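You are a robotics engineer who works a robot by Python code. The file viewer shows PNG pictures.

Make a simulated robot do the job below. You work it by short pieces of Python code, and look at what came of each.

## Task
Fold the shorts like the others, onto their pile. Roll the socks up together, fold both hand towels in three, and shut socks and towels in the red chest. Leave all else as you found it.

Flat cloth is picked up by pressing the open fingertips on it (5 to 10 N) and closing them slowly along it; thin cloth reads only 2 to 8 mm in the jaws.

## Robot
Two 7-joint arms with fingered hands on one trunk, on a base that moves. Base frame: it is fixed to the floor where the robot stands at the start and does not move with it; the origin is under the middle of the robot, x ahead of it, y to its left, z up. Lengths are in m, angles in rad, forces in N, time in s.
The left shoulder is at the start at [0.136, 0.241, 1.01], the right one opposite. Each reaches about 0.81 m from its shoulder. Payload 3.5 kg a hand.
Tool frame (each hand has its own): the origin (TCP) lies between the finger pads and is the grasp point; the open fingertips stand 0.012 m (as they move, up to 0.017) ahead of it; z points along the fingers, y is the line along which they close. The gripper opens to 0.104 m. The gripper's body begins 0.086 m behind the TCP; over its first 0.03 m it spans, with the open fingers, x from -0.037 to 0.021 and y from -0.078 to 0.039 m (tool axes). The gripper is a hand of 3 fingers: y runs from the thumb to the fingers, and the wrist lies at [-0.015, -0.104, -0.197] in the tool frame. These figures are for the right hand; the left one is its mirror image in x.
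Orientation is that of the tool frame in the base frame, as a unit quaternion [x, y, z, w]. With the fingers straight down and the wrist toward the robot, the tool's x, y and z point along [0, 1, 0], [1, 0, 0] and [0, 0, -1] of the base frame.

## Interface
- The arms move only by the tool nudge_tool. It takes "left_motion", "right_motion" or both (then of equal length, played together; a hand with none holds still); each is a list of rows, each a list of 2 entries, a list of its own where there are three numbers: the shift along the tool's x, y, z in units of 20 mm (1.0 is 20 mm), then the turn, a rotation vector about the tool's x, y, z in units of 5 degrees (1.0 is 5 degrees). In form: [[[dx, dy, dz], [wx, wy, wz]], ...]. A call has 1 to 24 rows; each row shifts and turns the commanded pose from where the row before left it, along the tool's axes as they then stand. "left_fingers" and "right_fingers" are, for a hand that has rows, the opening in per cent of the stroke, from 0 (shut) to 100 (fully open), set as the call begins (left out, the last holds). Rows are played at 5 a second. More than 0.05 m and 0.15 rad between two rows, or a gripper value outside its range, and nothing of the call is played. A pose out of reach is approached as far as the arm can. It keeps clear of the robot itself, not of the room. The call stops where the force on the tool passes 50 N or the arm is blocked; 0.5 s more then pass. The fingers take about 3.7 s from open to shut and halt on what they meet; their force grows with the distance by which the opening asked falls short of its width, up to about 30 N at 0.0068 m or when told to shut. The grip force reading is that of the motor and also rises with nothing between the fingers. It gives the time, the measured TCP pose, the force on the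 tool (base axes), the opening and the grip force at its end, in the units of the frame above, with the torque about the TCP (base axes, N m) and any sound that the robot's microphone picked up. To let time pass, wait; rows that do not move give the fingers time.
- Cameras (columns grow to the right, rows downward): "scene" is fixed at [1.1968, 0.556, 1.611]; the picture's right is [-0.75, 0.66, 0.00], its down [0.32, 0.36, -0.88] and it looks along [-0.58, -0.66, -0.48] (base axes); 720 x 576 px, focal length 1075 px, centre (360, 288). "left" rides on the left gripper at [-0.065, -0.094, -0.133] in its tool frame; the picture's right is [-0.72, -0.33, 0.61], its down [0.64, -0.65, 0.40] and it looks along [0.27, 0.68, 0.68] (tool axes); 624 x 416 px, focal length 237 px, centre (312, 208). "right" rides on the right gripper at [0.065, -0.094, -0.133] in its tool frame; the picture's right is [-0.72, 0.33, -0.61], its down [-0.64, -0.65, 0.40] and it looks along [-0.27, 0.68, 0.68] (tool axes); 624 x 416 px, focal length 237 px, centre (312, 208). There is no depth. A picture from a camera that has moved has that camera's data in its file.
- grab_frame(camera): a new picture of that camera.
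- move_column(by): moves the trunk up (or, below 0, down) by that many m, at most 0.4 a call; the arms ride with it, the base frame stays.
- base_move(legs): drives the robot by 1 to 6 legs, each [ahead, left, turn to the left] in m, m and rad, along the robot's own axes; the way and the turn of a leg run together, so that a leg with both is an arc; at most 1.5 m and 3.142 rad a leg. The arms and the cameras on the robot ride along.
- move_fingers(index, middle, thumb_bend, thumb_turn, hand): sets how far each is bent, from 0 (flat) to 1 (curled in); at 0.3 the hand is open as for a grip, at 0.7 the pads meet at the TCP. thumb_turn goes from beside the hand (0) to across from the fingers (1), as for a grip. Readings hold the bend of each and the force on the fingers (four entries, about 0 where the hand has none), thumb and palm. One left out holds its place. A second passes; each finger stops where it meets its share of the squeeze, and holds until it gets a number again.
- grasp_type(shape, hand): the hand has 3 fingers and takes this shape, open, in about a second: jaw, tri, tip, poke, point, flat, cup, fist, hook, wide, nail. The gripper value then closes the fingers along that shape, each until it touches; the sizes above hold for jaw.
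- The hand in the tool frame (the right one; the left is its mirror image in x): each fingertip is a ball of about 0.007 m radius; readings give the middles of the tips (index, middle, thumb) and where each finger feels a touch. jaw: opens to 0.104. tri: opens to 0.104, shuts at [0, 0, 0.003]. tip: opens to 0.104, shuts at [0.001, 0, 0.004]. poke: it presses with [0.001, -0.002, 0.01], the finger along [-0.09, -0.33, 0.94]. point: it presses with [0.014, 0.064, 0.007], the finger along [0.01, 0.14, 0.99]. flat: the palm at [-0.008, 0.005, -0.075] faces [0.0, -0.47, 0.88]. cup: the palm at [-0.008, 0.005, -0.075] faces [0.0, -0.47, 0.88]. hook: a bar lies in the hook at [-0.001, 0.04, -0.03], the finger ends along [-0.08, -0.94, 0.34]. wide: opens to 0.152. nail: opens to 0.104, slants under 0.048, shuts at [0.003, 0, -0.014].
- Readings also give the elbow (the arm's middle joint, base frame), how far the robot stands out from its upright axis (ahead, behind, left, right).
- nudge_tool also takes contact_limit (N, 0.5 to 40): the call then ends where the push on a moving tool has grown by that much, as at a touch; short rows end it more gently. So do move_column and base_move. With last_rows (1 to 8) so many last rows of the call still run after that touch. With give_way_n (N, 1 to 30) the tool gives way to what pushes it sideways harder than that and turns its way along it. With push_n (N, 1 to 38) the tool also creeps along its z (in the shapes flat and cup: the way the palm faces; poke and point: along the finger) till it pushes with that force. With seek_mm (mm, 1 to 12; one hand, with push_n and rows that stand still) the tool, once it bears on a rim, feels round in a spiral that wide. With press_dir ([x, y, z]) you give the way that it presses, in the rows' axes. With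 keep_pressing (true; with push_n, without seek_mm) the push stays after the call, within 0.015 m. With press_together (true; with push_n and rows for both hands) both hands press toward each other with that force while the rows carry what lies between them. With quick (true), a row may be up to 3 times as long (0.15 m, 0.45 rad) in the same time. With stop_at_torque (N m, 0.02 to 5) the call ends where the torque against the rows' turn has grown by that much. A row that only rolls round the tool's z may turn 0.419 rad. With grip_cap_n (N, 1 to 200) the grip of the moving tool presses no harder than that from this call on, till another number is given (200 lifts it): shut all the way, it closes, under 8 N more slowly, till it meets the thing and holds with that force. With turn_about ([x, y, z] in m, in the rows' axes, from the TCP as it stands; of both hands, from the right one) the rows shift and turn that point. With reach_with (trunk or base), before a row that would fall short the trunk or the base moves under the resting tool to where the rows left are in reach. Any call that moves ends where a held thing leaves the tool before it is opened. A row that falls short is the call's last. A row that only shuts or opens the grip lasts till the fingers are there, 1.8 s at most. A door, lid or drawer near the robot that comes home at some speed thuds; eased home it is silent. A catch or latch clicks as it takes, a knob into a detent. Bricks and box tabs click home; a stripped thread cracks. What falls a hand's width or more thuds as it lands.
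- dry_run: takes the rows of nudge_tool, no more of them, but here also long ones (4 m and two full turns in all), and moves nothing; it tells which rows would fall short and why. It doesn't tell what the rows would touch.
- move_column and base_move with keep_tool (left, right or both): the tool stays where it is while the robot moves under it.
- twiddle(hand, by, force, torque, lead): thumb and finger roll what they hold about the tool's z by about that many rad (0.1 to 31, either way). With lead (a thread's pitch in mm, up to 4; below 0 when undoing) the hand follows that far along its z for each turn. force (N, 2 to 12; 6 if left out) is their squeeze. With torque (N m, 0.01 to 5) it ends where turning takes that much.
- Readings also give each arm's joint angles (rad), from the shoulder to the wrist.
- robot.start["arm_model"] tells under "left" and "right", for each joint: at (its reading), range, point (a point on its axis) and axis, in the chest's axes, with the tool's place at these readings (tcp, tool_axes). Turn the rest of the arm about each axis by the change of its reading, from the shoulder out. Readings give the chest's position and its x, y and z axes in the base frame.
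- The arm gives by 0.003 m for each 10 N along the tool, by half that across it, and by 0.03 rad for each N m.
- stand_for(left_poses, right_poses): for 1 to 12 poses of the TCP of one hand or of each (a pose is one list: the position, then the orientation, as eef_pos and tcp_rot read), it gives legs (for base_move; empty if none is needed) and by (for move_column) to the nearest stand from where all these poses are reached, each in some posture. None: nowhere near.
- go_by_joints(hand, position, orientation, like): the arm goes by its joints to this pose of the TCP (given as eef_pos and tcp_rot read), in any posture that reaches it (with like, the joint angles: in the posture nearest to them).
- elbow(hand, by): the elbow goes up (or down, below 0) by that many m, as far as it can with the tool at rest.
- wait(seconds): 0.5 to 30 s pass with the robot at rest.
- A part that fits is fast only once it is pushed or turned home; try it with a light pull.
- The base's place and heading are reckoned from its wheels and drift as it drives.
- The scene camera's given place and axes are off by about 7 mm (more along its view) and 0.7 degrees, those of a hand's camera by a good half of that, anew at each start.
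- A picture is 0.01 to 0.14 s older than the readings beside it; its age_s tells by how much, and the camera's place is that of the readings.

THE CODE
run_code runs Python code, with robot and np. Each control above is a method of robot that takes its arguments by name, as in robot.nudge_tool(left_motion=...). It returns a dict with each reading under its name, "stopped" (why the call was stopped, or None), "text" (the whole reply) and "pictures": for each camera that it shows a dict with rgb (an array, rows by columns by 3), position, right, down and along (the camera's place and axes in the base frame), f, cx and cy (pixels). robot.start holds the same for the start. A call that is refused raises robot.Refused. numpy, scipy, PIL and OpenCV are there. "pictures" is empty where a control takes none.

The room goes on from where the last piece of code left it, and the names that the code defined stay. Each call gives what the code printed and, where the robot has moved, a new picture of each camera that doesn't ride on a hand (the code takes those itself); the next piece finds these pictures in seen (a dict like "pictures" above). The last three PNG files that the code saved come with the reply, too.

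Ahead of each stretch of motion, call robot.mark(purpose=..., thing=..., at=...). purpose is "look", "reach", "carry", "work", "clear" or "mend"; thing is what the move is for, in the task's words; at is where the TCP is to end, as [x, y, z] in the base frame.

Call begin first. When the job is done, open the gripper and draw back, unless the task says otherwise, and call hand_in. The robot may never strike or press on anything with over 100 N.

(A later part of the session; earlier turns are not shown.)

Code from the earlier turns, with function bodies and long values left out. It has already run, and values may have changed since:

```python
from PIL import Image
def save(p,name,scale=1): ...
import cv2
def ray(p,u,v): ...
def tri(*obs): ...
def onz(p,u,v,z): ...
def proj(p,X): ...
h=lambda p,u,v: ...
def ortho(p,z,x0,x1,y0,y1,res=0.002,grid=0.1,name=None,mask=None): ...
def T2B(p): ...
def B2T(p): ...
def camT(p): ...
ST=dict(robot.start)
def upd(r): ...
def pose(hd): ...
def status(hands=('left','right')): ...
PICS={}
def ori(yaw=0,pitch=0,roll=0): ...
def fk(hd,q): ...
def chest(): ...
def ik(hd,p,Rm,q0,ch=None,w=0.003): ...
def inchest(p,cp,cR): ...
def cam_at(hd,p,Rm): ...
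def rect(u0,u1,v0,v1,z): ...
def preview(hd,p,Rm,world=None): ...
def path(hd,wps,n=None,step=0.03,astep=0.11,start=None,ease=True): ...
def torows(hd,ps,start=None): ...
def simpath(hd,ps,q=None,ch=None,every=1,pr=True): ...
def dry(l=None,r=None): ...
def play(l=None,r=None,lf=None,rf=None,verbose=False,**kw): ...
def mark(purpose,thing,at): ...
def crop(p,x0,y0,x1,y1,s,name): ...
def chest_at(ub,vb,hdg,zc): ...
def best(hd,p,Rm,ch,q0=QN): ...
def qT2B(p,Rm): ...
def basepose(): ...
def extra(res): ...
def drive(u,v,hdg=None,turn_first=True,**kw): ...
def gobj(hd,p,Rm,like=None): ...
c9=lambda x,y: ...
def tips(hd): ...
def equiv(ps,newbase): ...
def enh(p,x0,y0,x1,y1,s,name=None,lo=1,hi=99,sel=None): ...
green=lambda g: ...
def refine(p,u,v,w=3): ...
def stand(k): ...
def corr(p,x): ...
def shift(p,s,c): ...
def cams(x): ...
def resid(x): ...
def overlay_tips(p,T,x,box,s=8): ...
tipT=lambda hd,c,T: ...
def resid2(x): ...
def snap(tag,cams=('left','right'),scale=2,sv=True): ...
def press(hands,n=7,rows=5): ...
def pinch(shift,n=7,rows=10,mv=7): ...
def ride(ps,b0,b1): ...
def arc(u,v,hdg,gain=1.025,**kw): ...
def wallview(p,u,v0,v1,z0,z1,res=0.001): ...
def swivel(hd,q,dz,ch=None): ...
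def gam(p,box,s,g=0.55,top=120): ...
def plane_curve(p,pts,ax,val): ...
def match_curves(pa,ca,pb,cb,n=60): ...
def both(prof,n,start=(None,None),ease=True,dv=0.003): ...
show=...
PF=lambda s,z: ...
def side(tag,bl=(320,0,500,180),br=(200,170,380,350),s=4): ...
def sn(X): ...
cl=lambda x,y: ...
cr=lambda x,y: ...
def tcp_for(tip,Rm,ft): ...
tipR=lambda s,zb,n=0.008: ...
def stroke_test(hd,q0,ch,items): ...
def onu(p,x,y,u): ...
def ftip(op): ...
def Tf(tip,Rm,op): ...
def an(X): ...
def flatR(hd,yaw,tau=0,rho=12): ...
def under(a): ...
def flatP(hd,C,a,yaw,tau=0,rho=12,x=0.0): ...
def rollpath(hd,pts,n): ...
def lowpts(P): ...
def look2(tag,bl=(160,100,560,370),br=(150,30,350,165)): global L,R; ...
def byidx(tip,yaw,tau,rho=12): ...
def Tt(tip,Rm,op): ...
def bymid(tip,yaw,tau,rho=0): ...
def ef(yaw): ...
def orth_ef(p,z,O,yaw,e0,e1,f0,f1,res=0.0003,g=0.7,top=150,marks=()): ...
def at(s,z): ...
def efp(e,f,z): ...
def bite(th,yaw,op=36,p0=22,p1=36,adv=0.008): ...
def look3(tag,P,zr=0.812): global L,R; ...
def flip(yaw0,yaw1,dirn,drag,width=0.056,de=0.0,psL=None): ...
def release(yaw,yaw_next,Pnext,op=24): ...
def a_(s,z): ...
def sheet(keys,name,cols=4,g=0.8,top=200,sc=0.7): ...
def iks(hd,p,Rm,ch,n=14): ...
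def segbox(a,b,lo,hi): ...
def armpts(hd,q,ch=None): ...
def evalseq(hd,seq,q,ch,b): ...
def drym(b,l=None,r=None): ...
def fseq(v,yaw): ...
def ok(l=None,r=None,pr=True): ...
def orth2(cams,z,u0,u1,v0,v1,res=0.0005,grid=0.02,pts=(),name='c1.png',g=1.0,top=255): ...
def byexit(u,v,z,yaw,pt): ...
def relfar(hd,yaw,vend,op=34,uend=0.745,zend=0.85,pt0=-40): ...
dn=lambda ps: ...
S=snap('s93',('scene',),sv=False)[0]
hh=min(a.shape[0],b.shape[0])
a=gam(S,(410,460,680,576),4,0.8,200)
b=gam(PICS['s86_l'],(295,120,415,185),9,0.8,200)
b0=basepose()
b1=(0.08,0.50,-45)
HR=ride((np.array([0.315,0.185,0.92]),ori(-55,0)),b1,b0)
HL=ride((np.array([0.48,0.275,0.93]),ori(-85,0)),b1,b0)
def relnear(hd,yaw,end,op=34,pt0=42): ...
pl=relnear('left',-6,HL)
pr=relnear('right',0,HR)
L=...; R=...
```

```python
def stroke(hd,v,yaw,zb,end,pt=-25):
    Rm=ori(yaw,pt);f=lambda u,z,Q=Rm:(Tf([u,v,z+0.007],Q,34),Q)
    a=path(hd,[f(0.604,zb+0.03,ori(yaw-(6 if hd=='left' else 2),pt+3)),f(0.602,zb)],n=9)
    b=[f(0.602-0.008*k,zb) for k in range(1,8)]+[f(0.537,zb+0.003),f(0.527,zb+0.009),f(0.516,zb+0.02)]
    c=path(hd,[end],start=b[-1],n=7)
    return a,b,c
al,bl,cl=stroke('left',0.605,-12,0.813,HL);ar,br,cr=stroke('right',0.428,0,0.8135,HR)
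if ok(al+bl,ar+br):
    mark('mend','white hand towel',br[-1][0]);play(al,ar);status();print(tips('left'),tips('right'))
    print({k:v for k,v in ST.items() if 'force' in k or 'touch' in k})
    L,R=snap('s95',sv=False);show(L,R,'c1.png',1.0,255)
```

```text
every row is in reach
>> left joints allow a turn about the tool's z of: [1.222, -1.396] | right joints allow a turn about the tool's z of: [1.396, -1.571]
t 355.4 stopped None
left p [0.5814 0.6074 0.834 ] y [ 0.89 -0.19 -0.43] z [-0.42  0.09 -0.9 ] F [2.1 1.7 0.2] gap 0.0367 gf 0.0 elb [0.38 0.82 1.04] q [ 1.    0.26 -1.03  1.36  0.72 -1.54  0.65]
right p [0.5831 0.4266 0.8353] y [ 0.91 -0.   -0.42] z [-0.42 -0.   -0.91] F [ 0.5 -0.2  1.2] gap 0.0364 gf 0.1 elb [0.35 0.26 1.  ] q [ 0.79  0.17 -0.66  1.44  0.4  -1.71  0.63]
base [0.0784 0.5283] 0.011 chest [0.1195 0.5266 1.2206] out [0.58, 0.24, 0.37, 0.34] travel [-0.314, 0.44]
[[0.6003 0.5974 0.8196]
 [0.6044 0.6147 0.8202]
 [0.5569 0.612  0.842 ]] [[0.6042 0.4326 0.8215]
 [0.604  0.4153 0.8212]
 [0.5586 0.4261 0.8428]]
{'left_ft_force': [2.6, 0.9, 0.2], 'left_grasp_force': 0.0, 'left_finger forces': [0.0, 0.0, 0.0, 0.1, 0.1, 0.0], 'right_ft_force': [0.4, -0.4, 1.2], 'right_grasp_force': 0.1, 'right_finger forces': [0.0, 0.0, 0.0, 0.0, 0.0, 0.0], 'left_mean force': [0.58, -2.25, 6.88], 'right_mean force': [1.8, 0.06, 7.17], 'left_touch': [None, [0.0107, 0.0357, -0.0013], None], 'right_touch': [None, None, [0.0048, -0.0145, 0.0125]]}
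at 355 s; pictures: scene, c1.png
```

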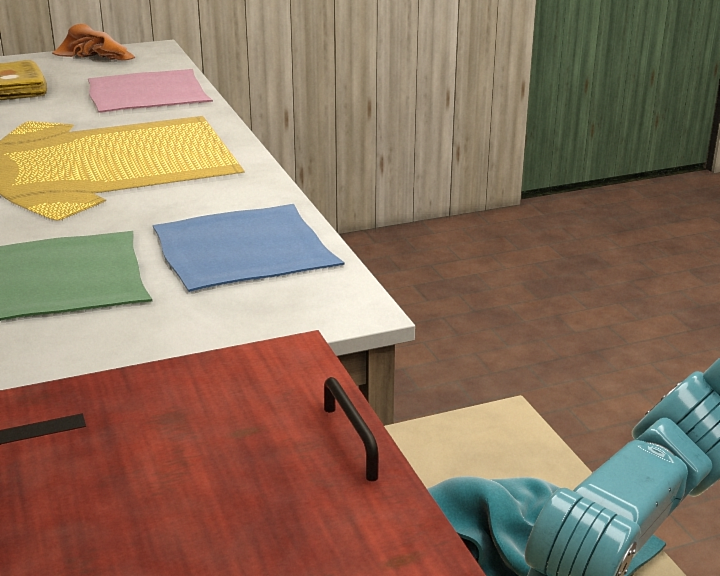

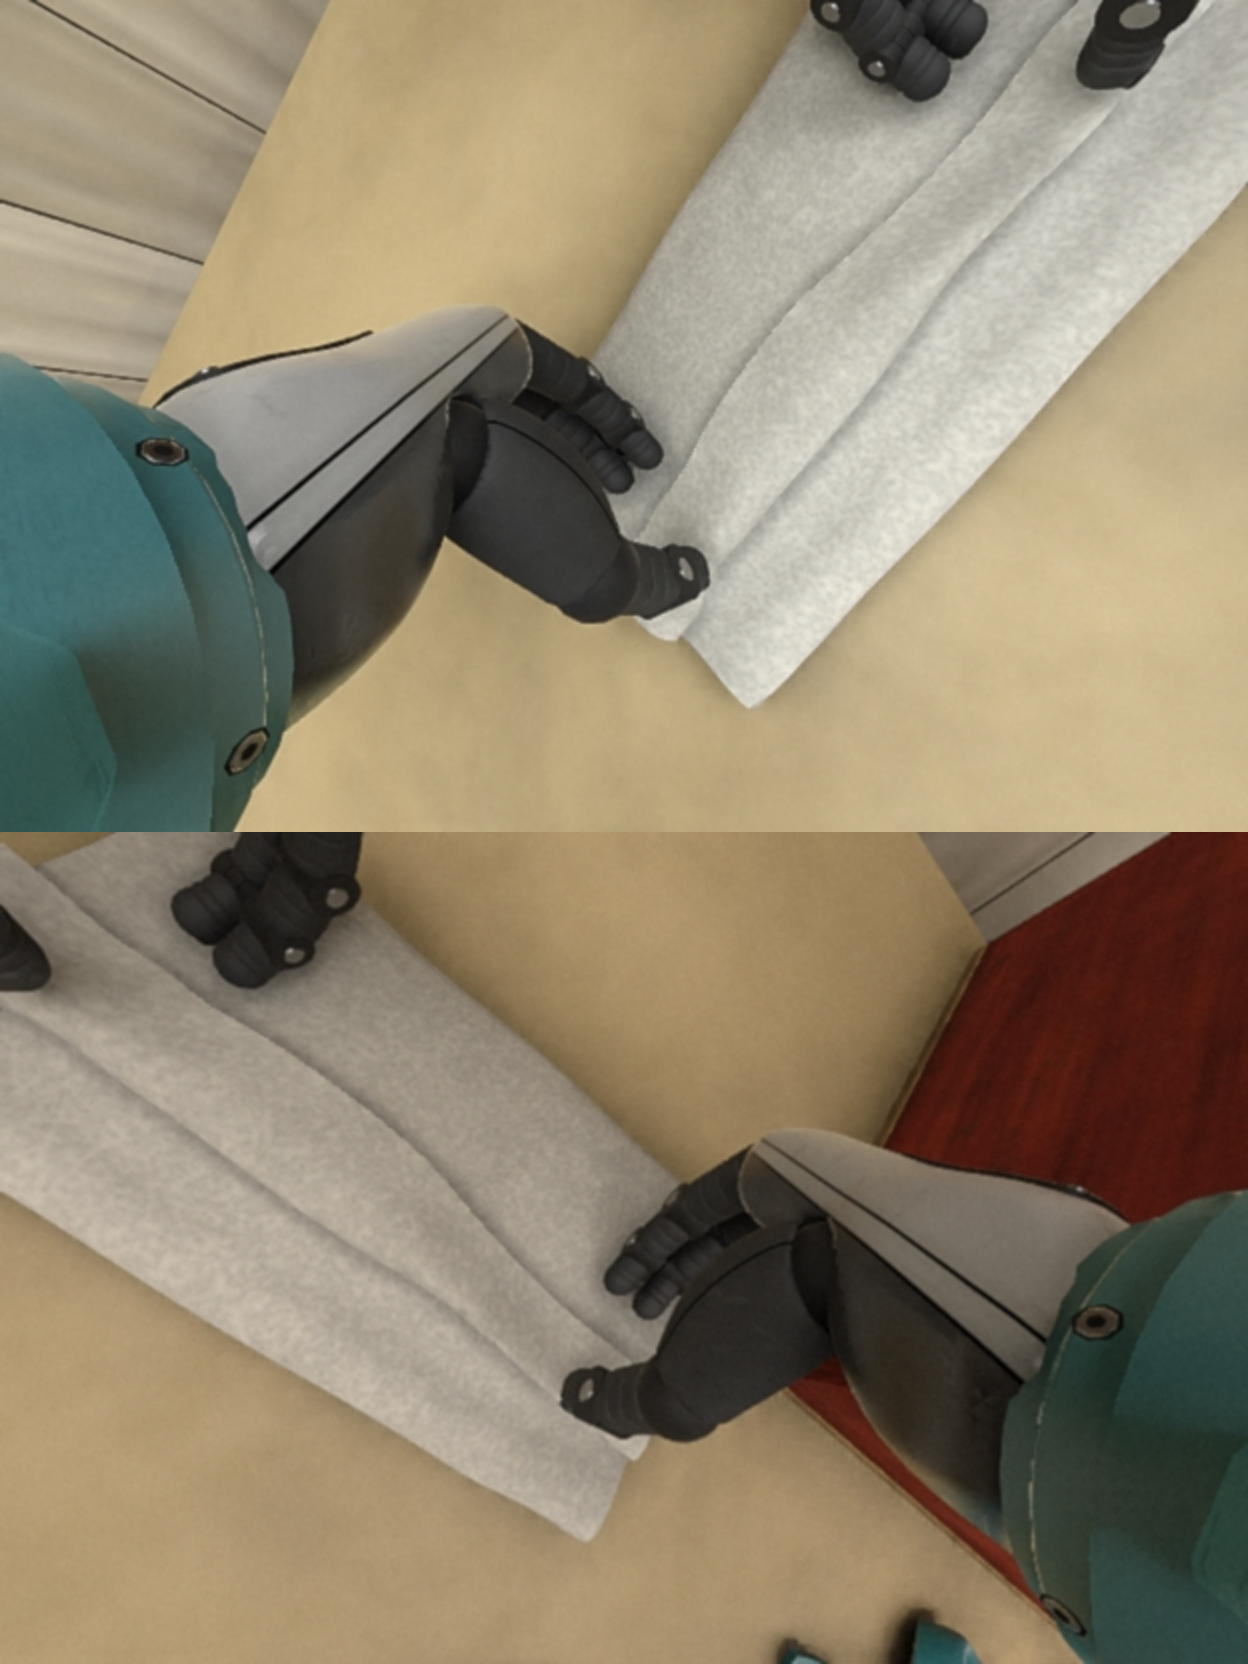

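```python
br2=[(p-[0,0,0.0018],Rm) for p,Rm in br];bl2=[(p-[0,0,0.0005],Rm) for p,Rm in bl]
play(bl2,br2);status();print(tips('left'),tips('right'))
L,R=snap('s96',sv=False);show(L,R,'c1.png',1.0,255)
```

```text
>> left joints allow a turn about the tool's z of: [2.269, -2.094] | right joints allow a turn about the tool's z of: [2.269, -2.443]
t 358.0 stopped None
left p [0.4957 0.607  0.853 ] y [ 0.89 -0.19 -0.42] z [-0.41  0.09 -0.91] F [ 2.2  1.4 -0.4] gap 0.0367 gf 0.0 elb [0.35 0.86 1.02] q [ 0.88  0.39 -1.05  1.82  0.7  -1.7   0.88]
right p [0.4948 0.4251 0.8529] y [ 0.91  0.   -0.42] z [-0.42  0.   -0.91] F [0.1 0.1 0.5] gap 0.036 gf 0.1 elb [0.31 0.22 0.97] q [ 0.63  0.29 -0.72  1.87  0.44 -1.9   0.82]
base [0.0784 0.5283] 0.011 chest [0.1198 0.5266 1.22  ] out [0.5, 0.24, 0.4, 0.38] travel [-0.314, 0.44]
[[0.5147 0.5969 0.8388]
 [0.5188 0.6141 0.8393]
 [0.4711 0.6116 0.8608]] [[0.5158 0.4311 0.839 ]
 [0.5148 0.4144 0.839 ]
 [0.4703 0.4246 0.8605]]
at 358 s; pictures: scene, c1.png
```

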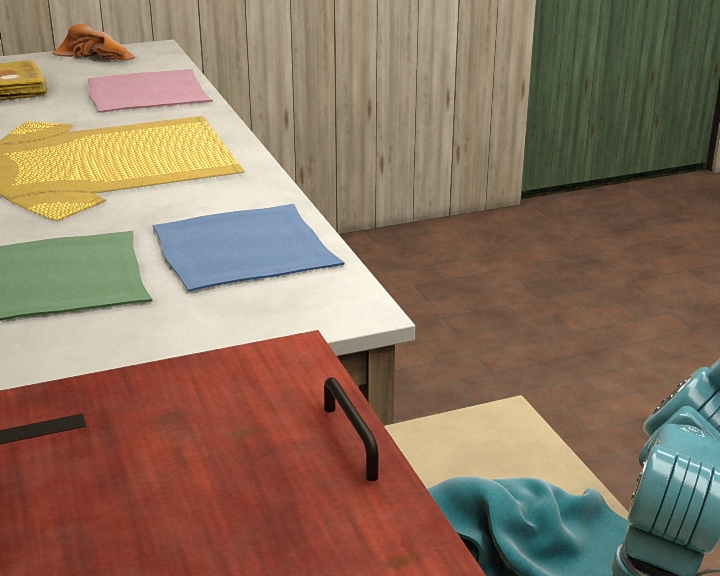

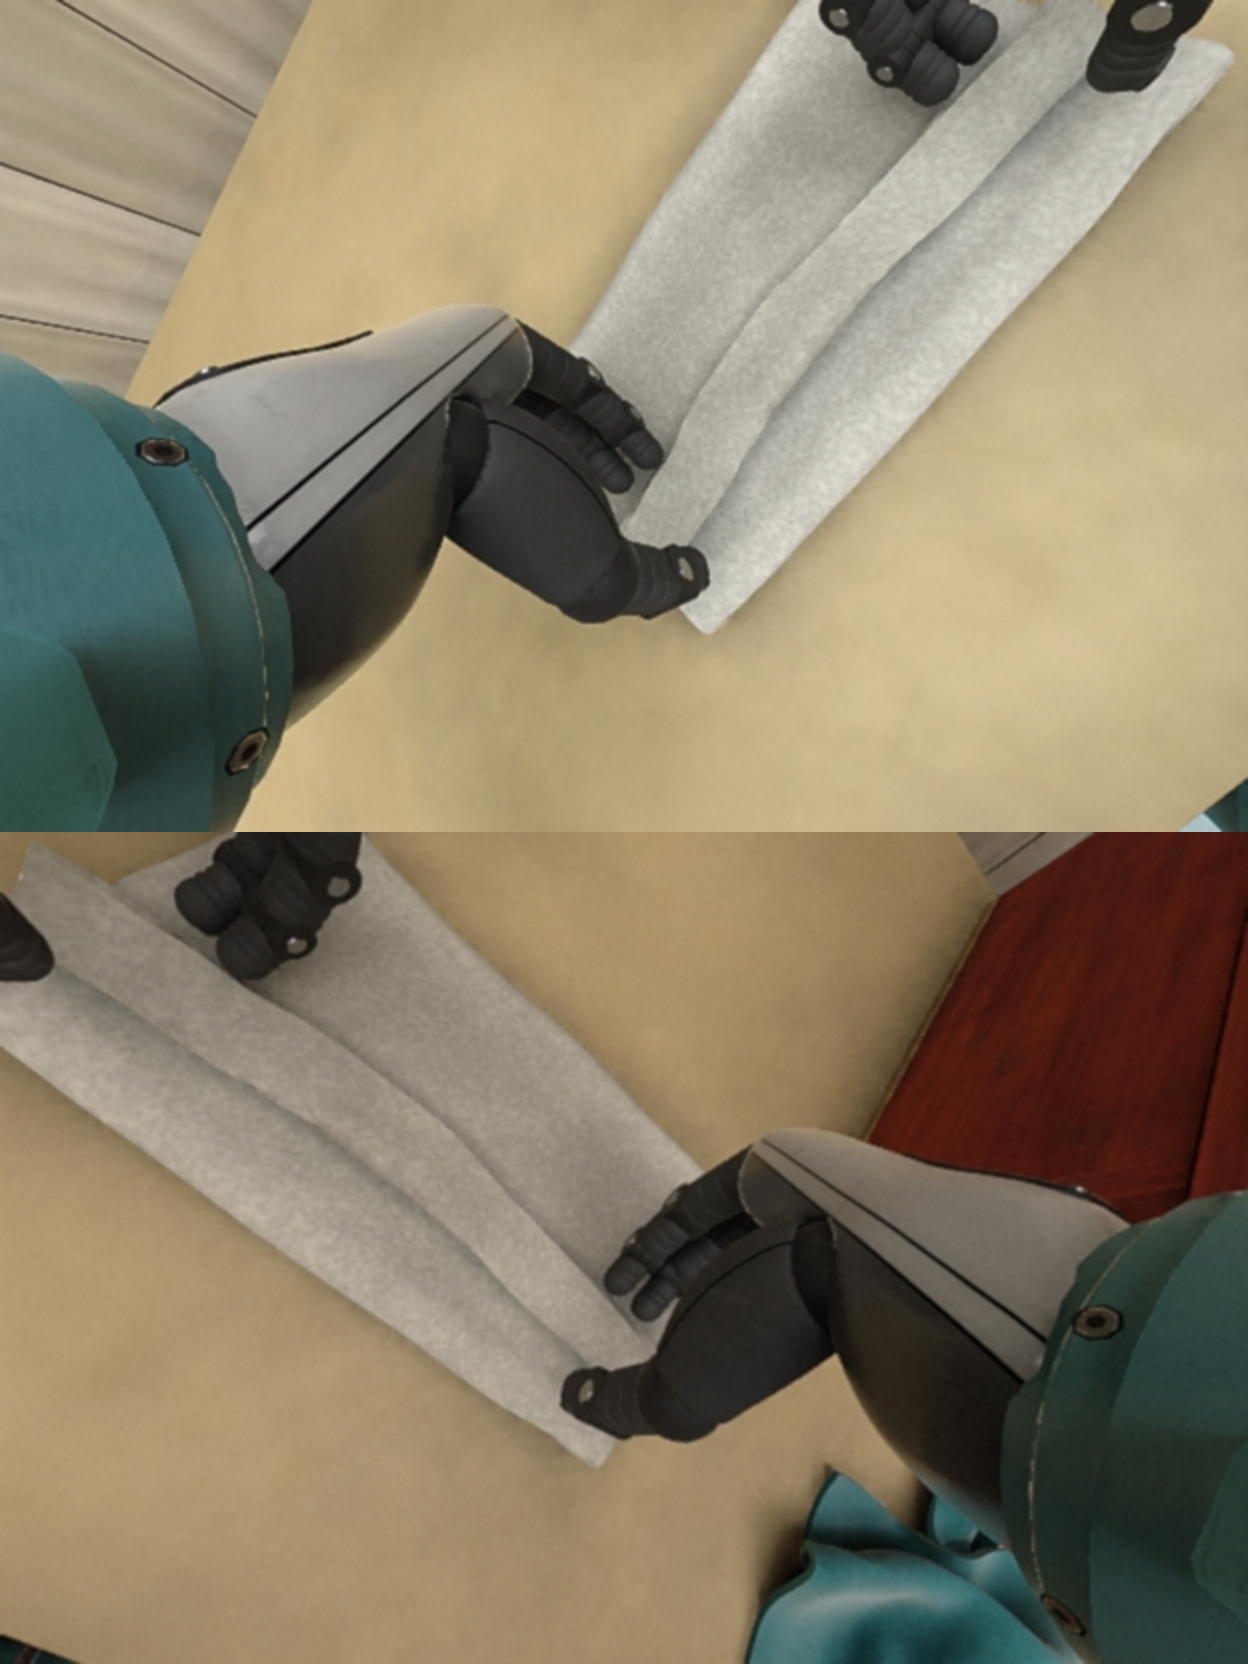

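```python
orth2((L,R),0.812,0.40,0.70,0.33,0.70,res=0.0006,pts=list(tips('left'))+list(tips('right')),name='c2.png')
orth2((PICS['s95_l'],PICS['s95_r']),0.812,0.40,0.70,0.33,0.70,res=0.0006,name='c1.png')
```

```text
at 358 s; pictures: c2.png, c1.png
```

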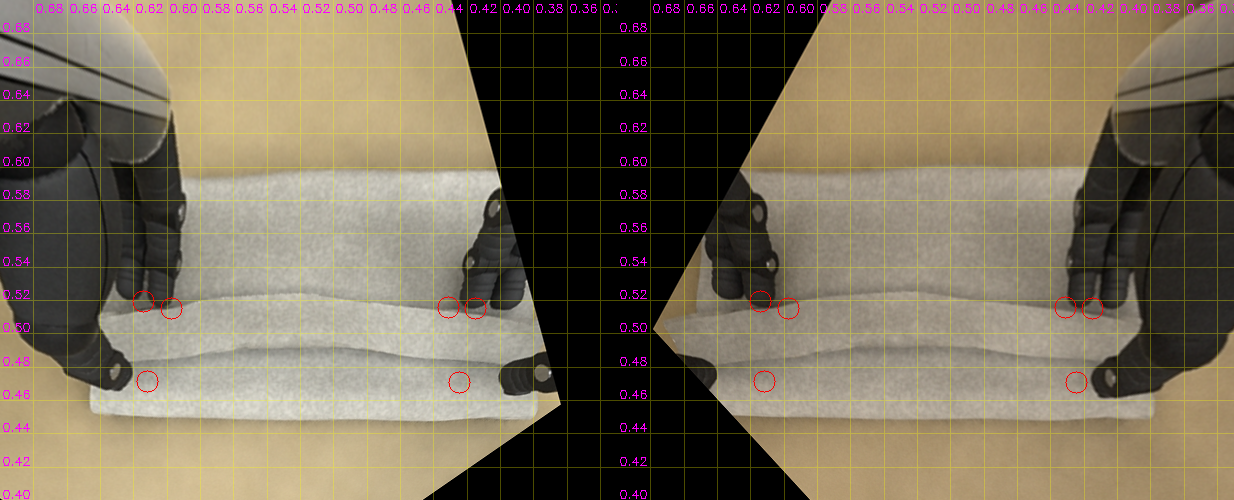

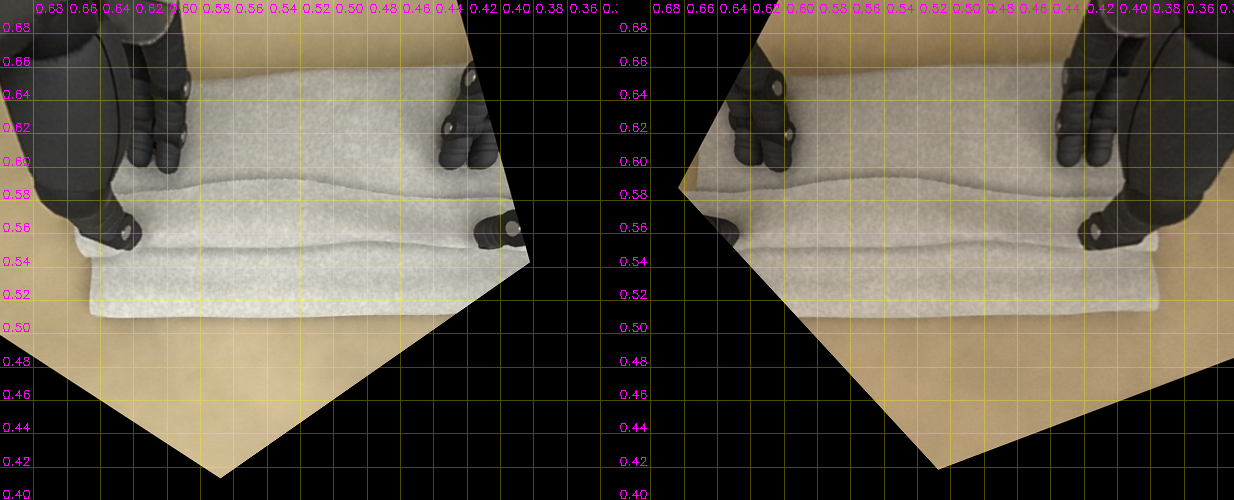

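```python
def sweep(A,B,u0,u1,v0,v1,zs,res=0.001,win=13,s1=0.8,s2=4):
    sc=[]
    for z in zs:
        ims=[]
        for c in (A,B):
            g=ortho(c,z,u0,u1,v0,v1,res=res,grid=0).astype(np.float32).mean(2)
            ims.append(cv2.GaussianBlur(g,(0,0),s1)-cv2.GaussianBlur(g,(0,0),s2))
        a,b=ims;bl=lambda x:cv2.blur(x,(win*2+1,win//2*2+1) if False else win)if isinstance(win,tuple) else cv2.blur(x,(win,win))
        sc.append(bl(a*b)/np.sqrt(bl(a*a)*bl(b*b)+1e-6))
    sc=np.array(sc);return np.array(zs)[sc.argmax(0)],sc.max(0)
zs=np.arange(0.795,0.845,0.001)
H,Sc=sweep(L,R,0.43,0.63,0.43,0.61,zs,win=(31,7))
for u in np.arange(0.61,0.44,-0.008):
    r=int((0.63-u)/0.001);print(round(u,3),' '.join('%.3f(%.1f)'%(H[r,c],Sc[r,c]) for c in (25,50,75,100,125,150)))
```

```text
0.61 0.808(0.2) 0.799(0.8) 0.803(0.9) 0.804(0.9) 0.805(0.9) 0.804(0.9)
0.602 0.822(0.3) 0.810(0.8) 0.816(0.9) 0.816(0.8) 0.816(0.9) 0.815(0.9)
0.594 0.802(0.3) 0.822(0.8) 0.827(0.8) 0.828(0.8) 0.828(0.9) 0.828(0.9)
0.586 0.812(0.3) 0.834(0.8) 0.838(0.8) 0.839(0.7) 0.840(0.9) 0.839(0.9)
0.578 0.802(0.1) 0.844(0.6) 0.831(0.6) 0.834(0.7) 0.833(0.9) 0.833(0.8)
0.57 0.800(0.4) 0.839(0.6) 0.843(0.7) 0.844(0.6) 0.844(0.8) 0.844(0.8)
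0.562 0.813(0.2) 0.811(0.4) 0.824(0.2) 0.812(0.3) 0.811(0.5) 0.814(0.4)
0.554 0.807(0.2) 0.815(0.4) 0.814(0.2) 0.816(0.4) 0.810(0.5) 0.841(0.4)
0.546 0.802(0.2) 0.841(0.3) 0.828(0.2) 0.812(0.6) 0.810(0.3) 0.811(0.4)
0.538 0.802(0.2) 0.814(0.5) 0.811(0.5) 0.810(0.6) 0.809(0.4) 0.809(0.6)
0.53 0.837(0.4) 0.804(0.8) 0.809(0.8) 0.800(0.9) 0.795(0.8) 0.810(0.7)
0.522 0.844(0.9) 0.798(0.7) 0.805(0.7) 0.808(0.8) 0.804(0.9) 0.807(1.0)
0.514 0.838(0.8) 0.825(0.6) 0.820(0.7) 0.820(0.9) 0.814(0.8) 0.808(0.9)
0.506 0.829(0.9) 0.826(0.5) 0.824(0.6) 0.825(0.5) 0.819(0.6) 0.819(0.8)
0.498 0.795(0.7) 0.829(0.8) 0.824(0.9) 0.824(0.9) 0.820(0.8) 0.795(0.6)
0.49 0.831(0.8) 0.811(0.8) 0.801(0.9) 0.805(1.0) 0.810(0.9) 0.809(0.9)
0.482 0.810(0.9) 0.844(0.8) 0.809(0.8) 0.807(0.9) 0.805(0.9) 0.806(0.9)
0.474 0.812(0.8) 0.811(0.8) 0.810(0.8) 0.808(0.9) 0.808(0.9) 0.806(0.9)
0.466 0.815(0.6) 0.812(0.8) 0.811(0.8) 0.811(0.8) 0.810(0.9) 0.809(0.9)
0.458 0.815(0.9) 0.813(0.9) 0.811(0.9) 0.810(0.9) 0.810(0.9) 0.809(0.9)
0.45 0.808(1.0) 0.805(1.0) 0.805(1.0) 0.806(1.0) 0.804(1.0) 0.803(1.0)
0.442 0.795(1.0) 0.796(1.0) 0.795(1.0) 0.795(1.0) 0.799(1.0) 0.795(1.0)
at 358 s; pictures: none, as the robot has not moved
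```

```python
RR0=ori(0,-2);RL0=ori(-10,-2)
pr_=Tt([0.507,0.43,0.825],RR0,34);pl_=Tt([0.510,0.608,0.825],RL0,34)
pr=path('right',[(pr_+[-0.006,0,0.022],ori(0,-8)),(pr_,RR0)],n=7);pl=path('left',[(pl_+[-0.006,0,0.022],ori(-10,-8)),(pl_,RL0)],n=7)
if ok(pl,pr):
    mark('mend','white hand towel',pr_);play(pl,pr);print(tips('left'),tips('right'))
    press(['left','right'],3,5);status();print(tips('left'),tips('right'));print(ST['left_finger forces'],ST['right_finger forces'])
    L,R=snap('s97',sv=False);show(L,R,'c1.png',1.0,255)
```

```text
every row is in reach
>> left joints allow a turn about the tool's z of: [3.665, -1.047] | right joints allow a turn about the tool's z of: [1.047, -3.84]
[[0.5579 0.5935 0.8217]
 [0.5612 0.6109 0.8224]
 [0.509  0.6075 0.8247]] [[0.5568 0.4369 0.822 ]
 [0.556  0.4202 0.8217]
 [0.5066 0.4303 0.8241]]
>> left joints allow a turn about the tool's z of: [3.491, -1.047] | right joints allow a turn about the tool's z of: [1.047, -3.84]
t 361.4 stopped None
left p [0.5346 0.6036 0.8236] y [ 0.98 -0.17 -0.04] z [-0.04  0.01 -1.  ] F [ 0.2 -0.   2.5] gap 0.0357 gf 0.1 elb [0.31 0.88 1.  ] q [ 0.75  0.47 -1.12  1.9   0.28 -1.39  0.99]
right p [0.5319 0.4309 0.8253] y [ 1.    0.   -0.03] z [-0.03 -0.   -1.  ] F [-0.6  0.2  1.9] gap 0.036 gf 0.1 elb [0.27 0.2  0.96] q [ 0.52  0.37 -0.85  1.95  0.08 -1.53  0.9 ]
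base [0.0784 0.5283] 0.011 chest [0.1194 0.5266 1.22  ] out [0.52, 0.24, 0.42, 0.4] travel [-0.314, 0.44]
[[0.5577 0.5935 0.8183]
 [0.561  0.6109 0.819 ]
 [0.5088 0.6075 0.8213]] [[0.5566 0.437  0.8207]
 [0.5569 0.42   0.8204]
 [0.5067 0.4314 0.8227]]
[0.1, 0.0, 0.1, 0.0, 0.0, 0.1] [0.1, 0.1, 0.1, 0.1, 0.0, 0.0]
at 361 s; pictures: scene, c1.png
```

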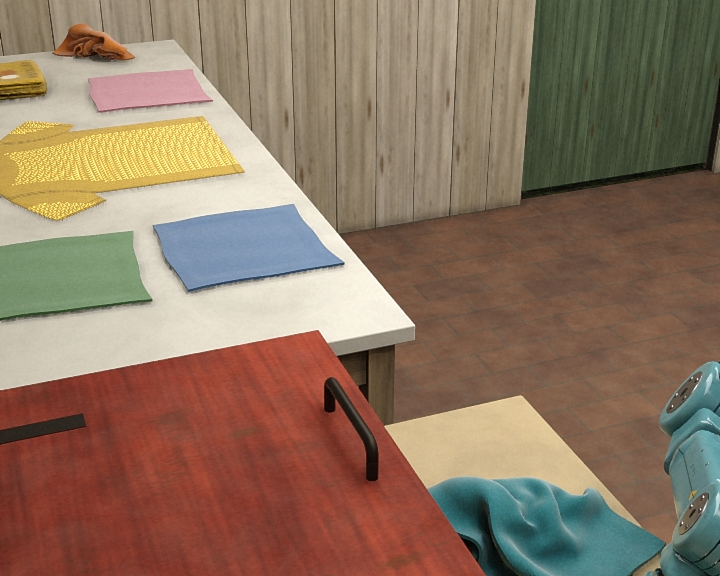

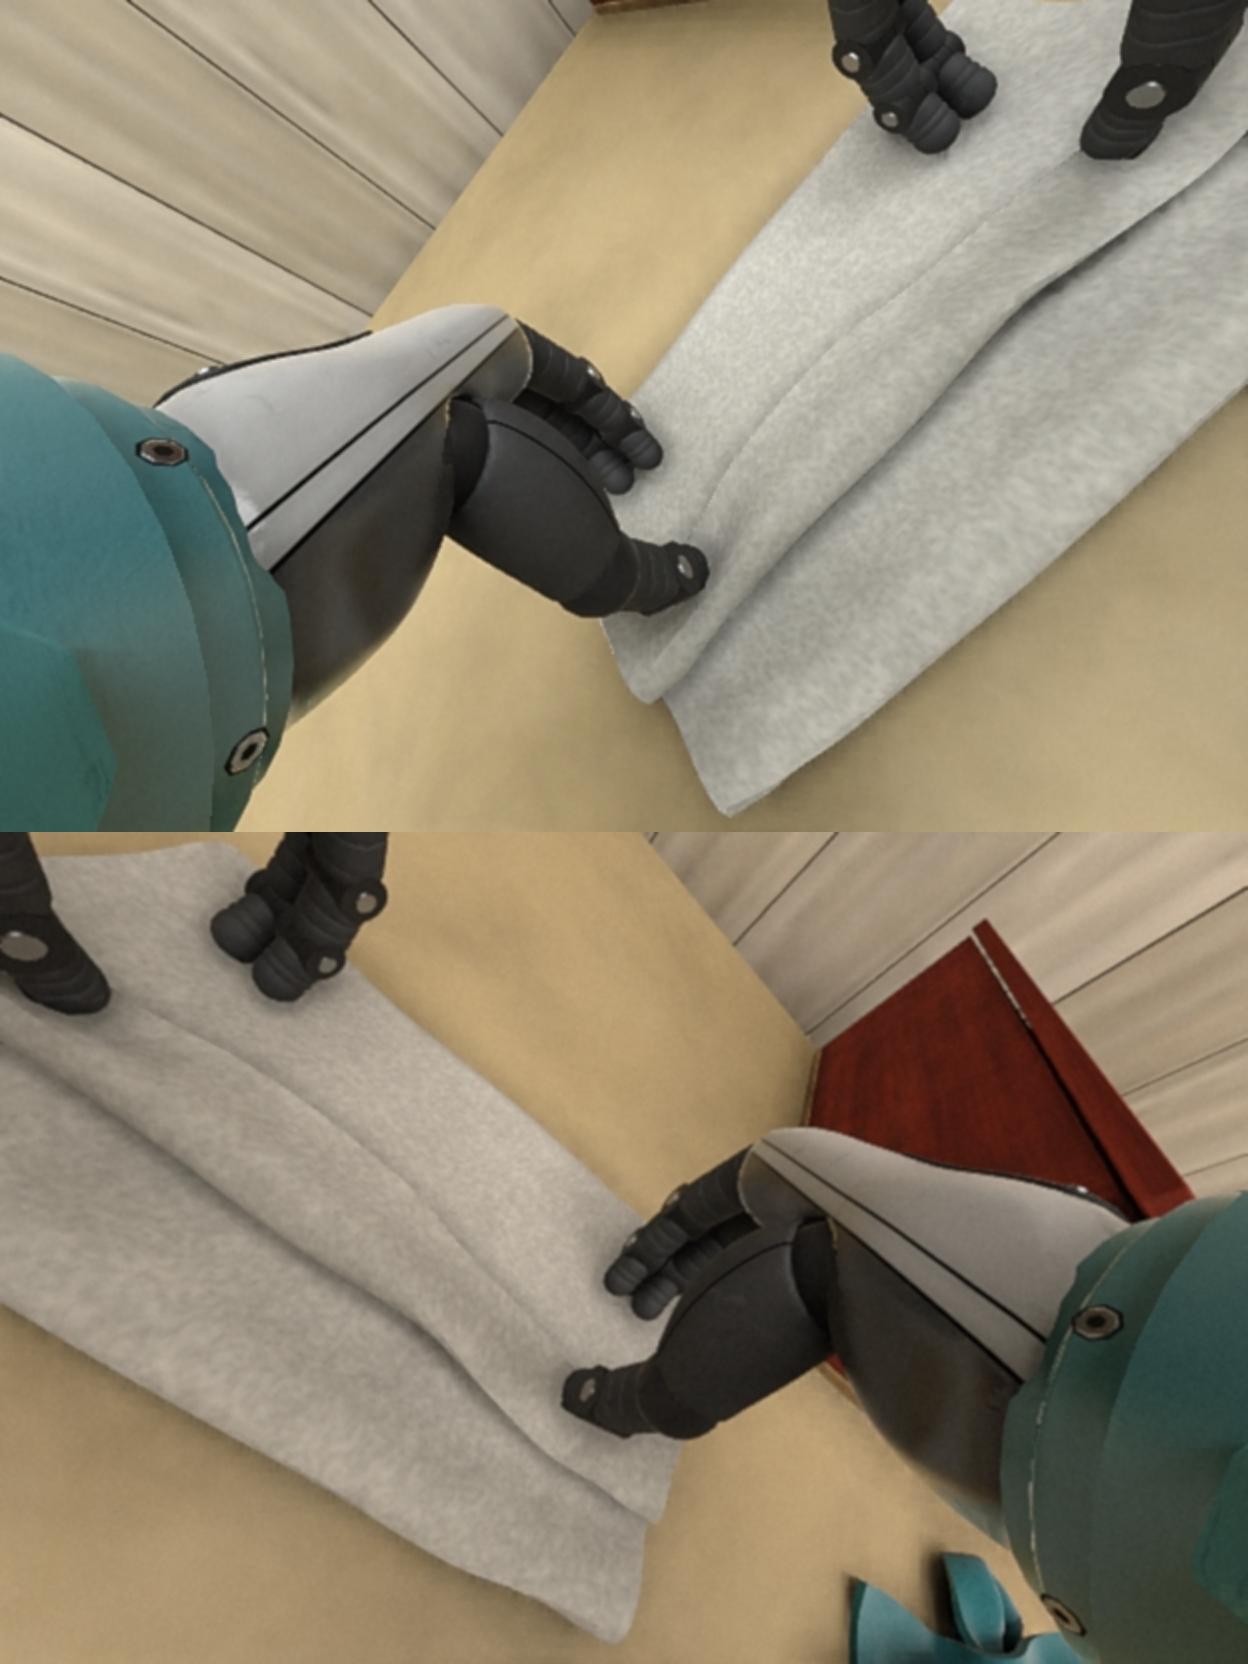

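```python
def spread(hd,yaw,zf,zt,op0=34,op1=88):
    T=tips(hd);f=(T[0]+T[1])/2;p1,R1=pose(hd);f0=p1+R1@ftip(op0)[0]
    def P(op):
        d=op/100*0.104+0.014;pt=-np.degrees(np.arcsin((zt-zf-0.0016)/d));Rm=ori(yaw,pt)
        return (Tf([f0[0],f0[1],zf],Rm,op),Rm)
    return [P(op0)]*2,[P(min(op1,op0+5.4*k)) for k in range(1,12)]
al,bl=spread('left',-10,0.8158,0.8208);ar,br=spread('right',0,0.8162,0.8215)
mark('mend','white hand towel',br[-1][0])
play(al,ar);status();print(tips('left'),tips('right'))
play(bl,br,lf=88,rf=88);status();print(tips('left'),tips('right'))
L,R=snap('s98',sv=False);show(L,R,'c1.png',1.0,255)
orth2((L,R),0.812,0.40,0.70,0.33,0.70,res=0.0006,pts=list(tips('left'))+list(tips('right')),name='c2.png')
```

```text
>> left joints allow a turn about the tool's z of: [2.967, -1.047] | right joints allow a turn about the tool's z of: [0.873, -3.665]
t 362.2 stopped None
left p [0.5351 0.6033 0.8226] y [ 0.98 -0.17 -0.06] z [-0.06  0.01 -1.  ] F [-0.5  1.   3.7] gap 0.035 gf 0.0 elb [0.32 0.88 1.  ] q [ 0.76  0.46 -1.12  1.88  0.3  -1.41  0.98]
right p [0.5321 0.4308 0.8235] y [ 1.    0.   -0.07] z [-0.07 -0.   -1.  ] F [-0.7  0.4  4.1] gap 0.035 gf 0.0 elb [0.28 0.2  0.96] q [ 0.53  0.36 -0.84  1.92  0.11 -1.56  0.89]
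base [0.0784 0.5283] 0.011 chest [0.1193 0.5266 1.22  ] out [0.52, 0.24, 0.42, 0.4] travel [-0.314, 0.44]
[[0.5573 0.5932 0.8159]
 [0.5602 0.6088 0.8173]
 [0.5093 0.6072 0.8209]] [[0.5567 0.4368 0.8179]
 [0.5569 0.4198 0.8177]
 [0.5068 0.4313 0.8219]]
>> left joints allow a turn about the tool's z of: [3.84, -0.873] | right joints allow a turn about the tool's z of: [0.873, -4.014]
t 364.9 stopped None
left p [0.5072 0.6087 0.8216] y [ 0.98 -0.17 -0.03] z [-0.03  0.   -1.  ] F [ 0.5 -0.6  2.5] gap 0.0901 gf 0.1 elb [0.3  0.89 0.99] q [ 0.7   0.52 -1.14  2.01  0.22 -1.42  1.03]
right p [0.5049 0.4313 0.8224] y [ 1.   -0.   -0.03] z [-0.03  0.   -1.  ] F [1.3 0.6 2.8] gap 0.0911 gf 0.1 elb [0.25 0.19 0.95] q [ 0.45  0.39 -0.87  2.04  0.02 -1.56  0.94]
base [0.0784 0.5283] 0.011 chest [0.1195 0.5266 1.22  ] out [0.51, 0.24, 0.44, 0.41] travel [-0.314, 0.44]
[[0.5576 0.5943 0.8162]
 [0.5609 0.6096 0.8157]
 [0.4539 0.6183 0.8202]] [[0.5564 0.4373 0.8163]
 [0.5565 0.4204 0.818 ]
 [0.4511 0.432  0.8209]]
at 365 s; pictures: scene, c1.png, c2.png
```

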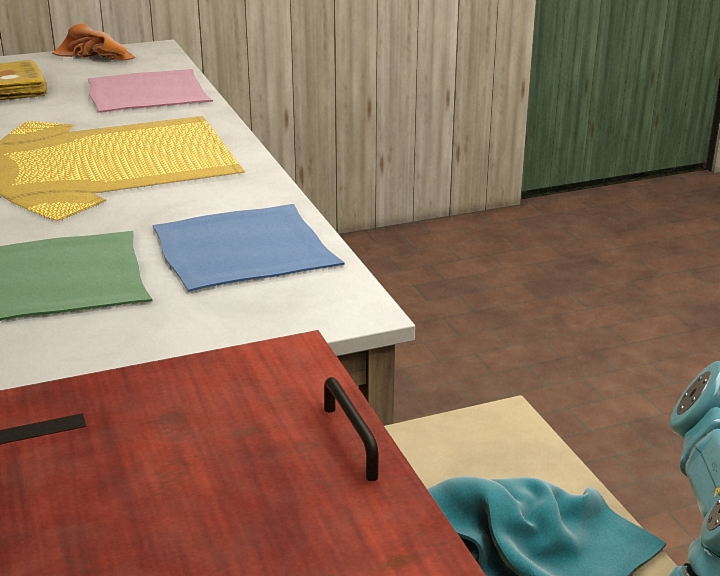

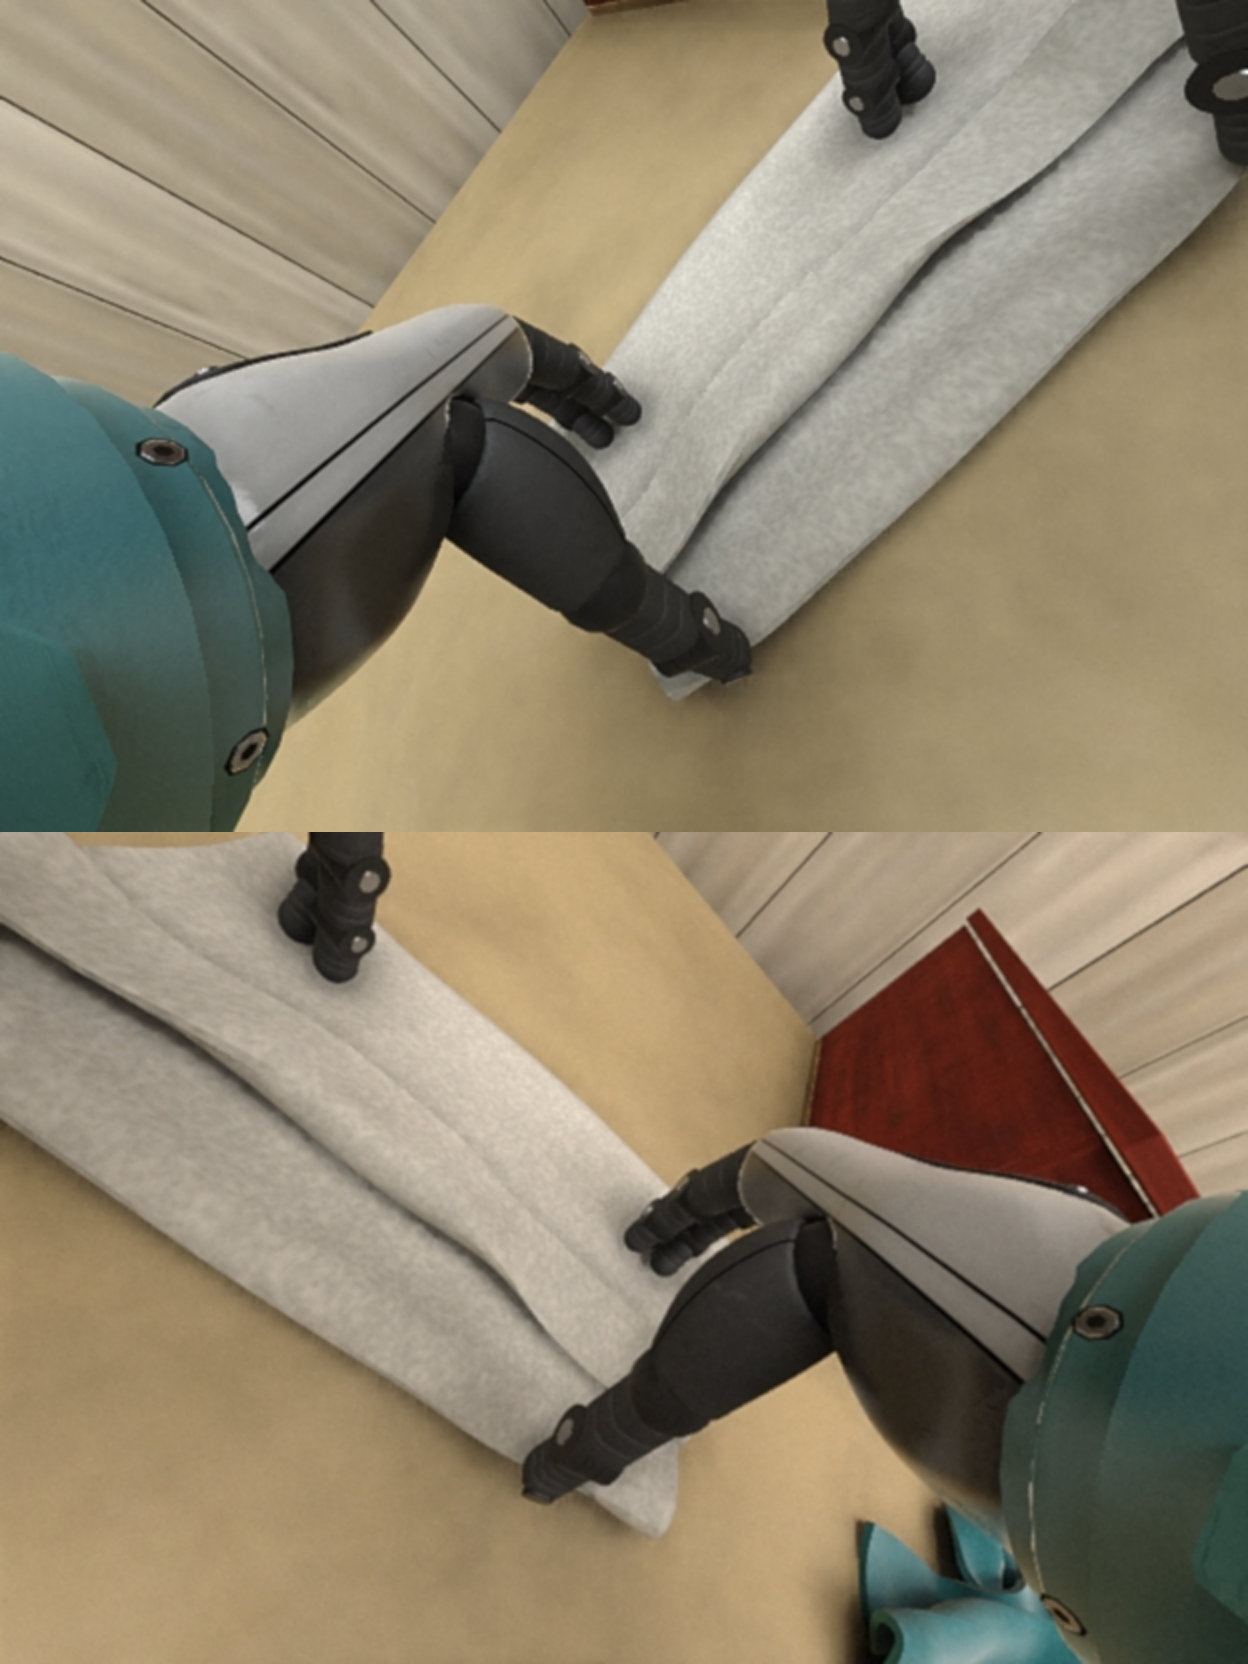

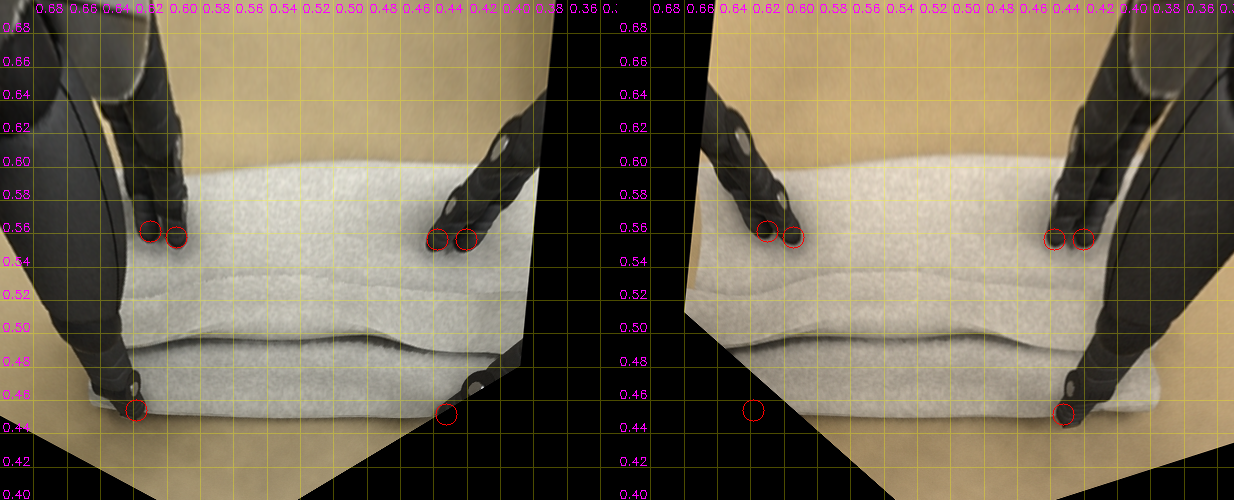

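```python
op=20
RR0=ori(0,1);RL0=ori(-10,1)
pr_=Tt([0.5395,0.43,0.8205],RR0,op);pl_=Tt([0.5375,0.608,0.820],RL0,op)
p0r=pose('right')[0];p0l=pose('left')[0]
pr=path('right',[(p0r+[0.004,0,0.018],RR0),(pr_+[-0.008,0,0.02],RR0),(pr_,RR0)],n=14);pl=path('left',[(p0l+[0.004,0,0.018],RL0),(pl_+[-0.008,0,0.02],RL0),(pl_,RL0)],n=14)
for i in (1,3,5,7,9,11,13): print(i,(pr[i][0]+pr[i][1]@ftip(max(op,88-5.4*(i+1)))[1]).round(3))
if ok(pl,pr):
    mark('mend','white hand towel',pr_);play(pl,pr,lf=op,rf=op)
    press(['left','right'],4,4);status();print(tips('left'),tips('right'))
    L,R=snap('s99',sv=False)
    orth2((L,R),0.812,0.42,0.64,0.33,0.70,res=0.0006,pts=list(tips('left'))+list(tips('right')),name='c2.png')
```

```text
1 [0.458 0.431 0.829]
3 [0.468 0.431 0.837]
5 [0.486 0.431 0.839]
7 [0.508 0.43  0.84 ]
9 [0.525 0.43  0.84 ]
11 [0.536 0.43  0.83 ]
13 [0.539 0.43  0.82 ]
every row is in reach
>> left joints allow a turn about the tool's z of: [3.142, -1.396] | right joints allow a turn about the tool's z of: [1.222, -3.665]
>> left joints allow a turn about the tool's z of: [2.967, -1.396] | right joints allow a turn about the tool's z of: [1.222, -3.665]
t 369.2 stopped None
left p [0.5541 0.6047 0.825 ] y [ 0.98 -0.18  0.01] z [ 0.01 -0.   -1.  ] F [-1.5 -0.3  4.6] gap 0.0214 gf 0.1 elb [0.32 0.88 1.  ] q [ 0.76  0.47 -1.12  1.86  0.25 -1.33  0.98]
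right p [0.5561 0.43   0.8221] y [ 1.   -0.    0.01] z [ 0.01 -0.   -1.  ] F [-0.9  0.2  3.5] gap 0.0207 gf 0.1 elb [0.28 0.2  0.96] q [ 0.53  0.35 -0.83  1.88  0.04 -1.47  0.89]
base [0.0784 0.5283] 0.011 chest [0.1191 0.5266 1.2197] out [0.54, 0.24, 0.42, 0.39] travel [-0.314, 0.44]
[[0.5698 0.5959 0.821 ]
 [0.5726 0.6129 0.8211]
 [0.5358 0.6088 0.8223]] [[0.5728 0.4356 0.8182]
 [0.5727 0.4184 0.8183]
 [0.5374 0.4304 0.8196]]
at 369 s; pictures: scene, c2.png
```

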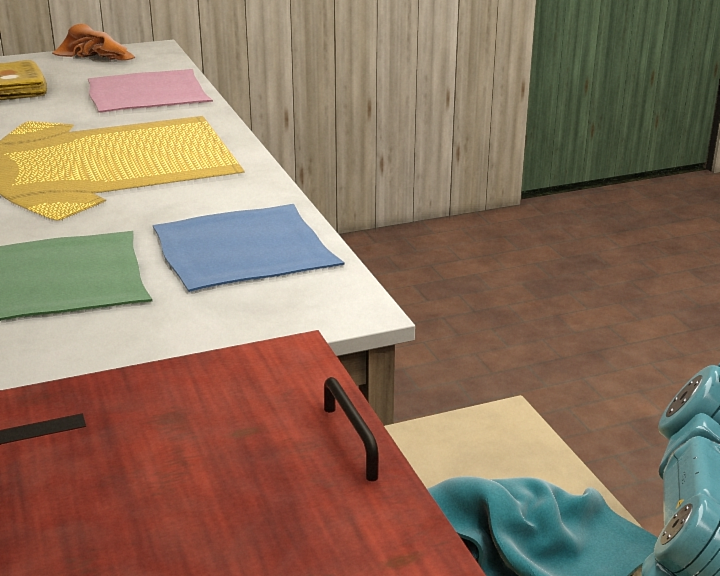

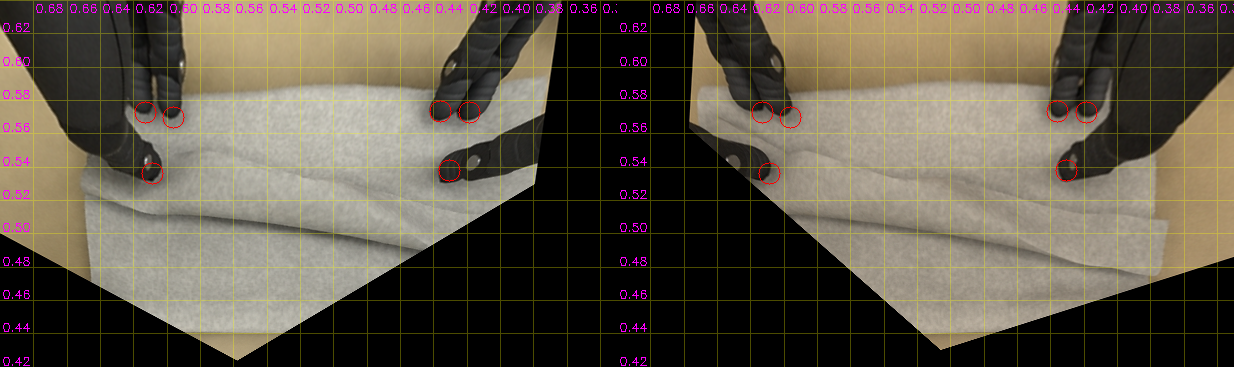

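```python
Image.fromarray(np.vstack([enh_ for enh_ in (gam(L,(224,0,624,416),3,2.0,230),)])).save('c1.png')
Image.fromarray(gam(R,(0,0,400,416),3,2.0,220)).save('c2.png')
```

```text
at 369 s; pictures: c1.png, c2.png
```

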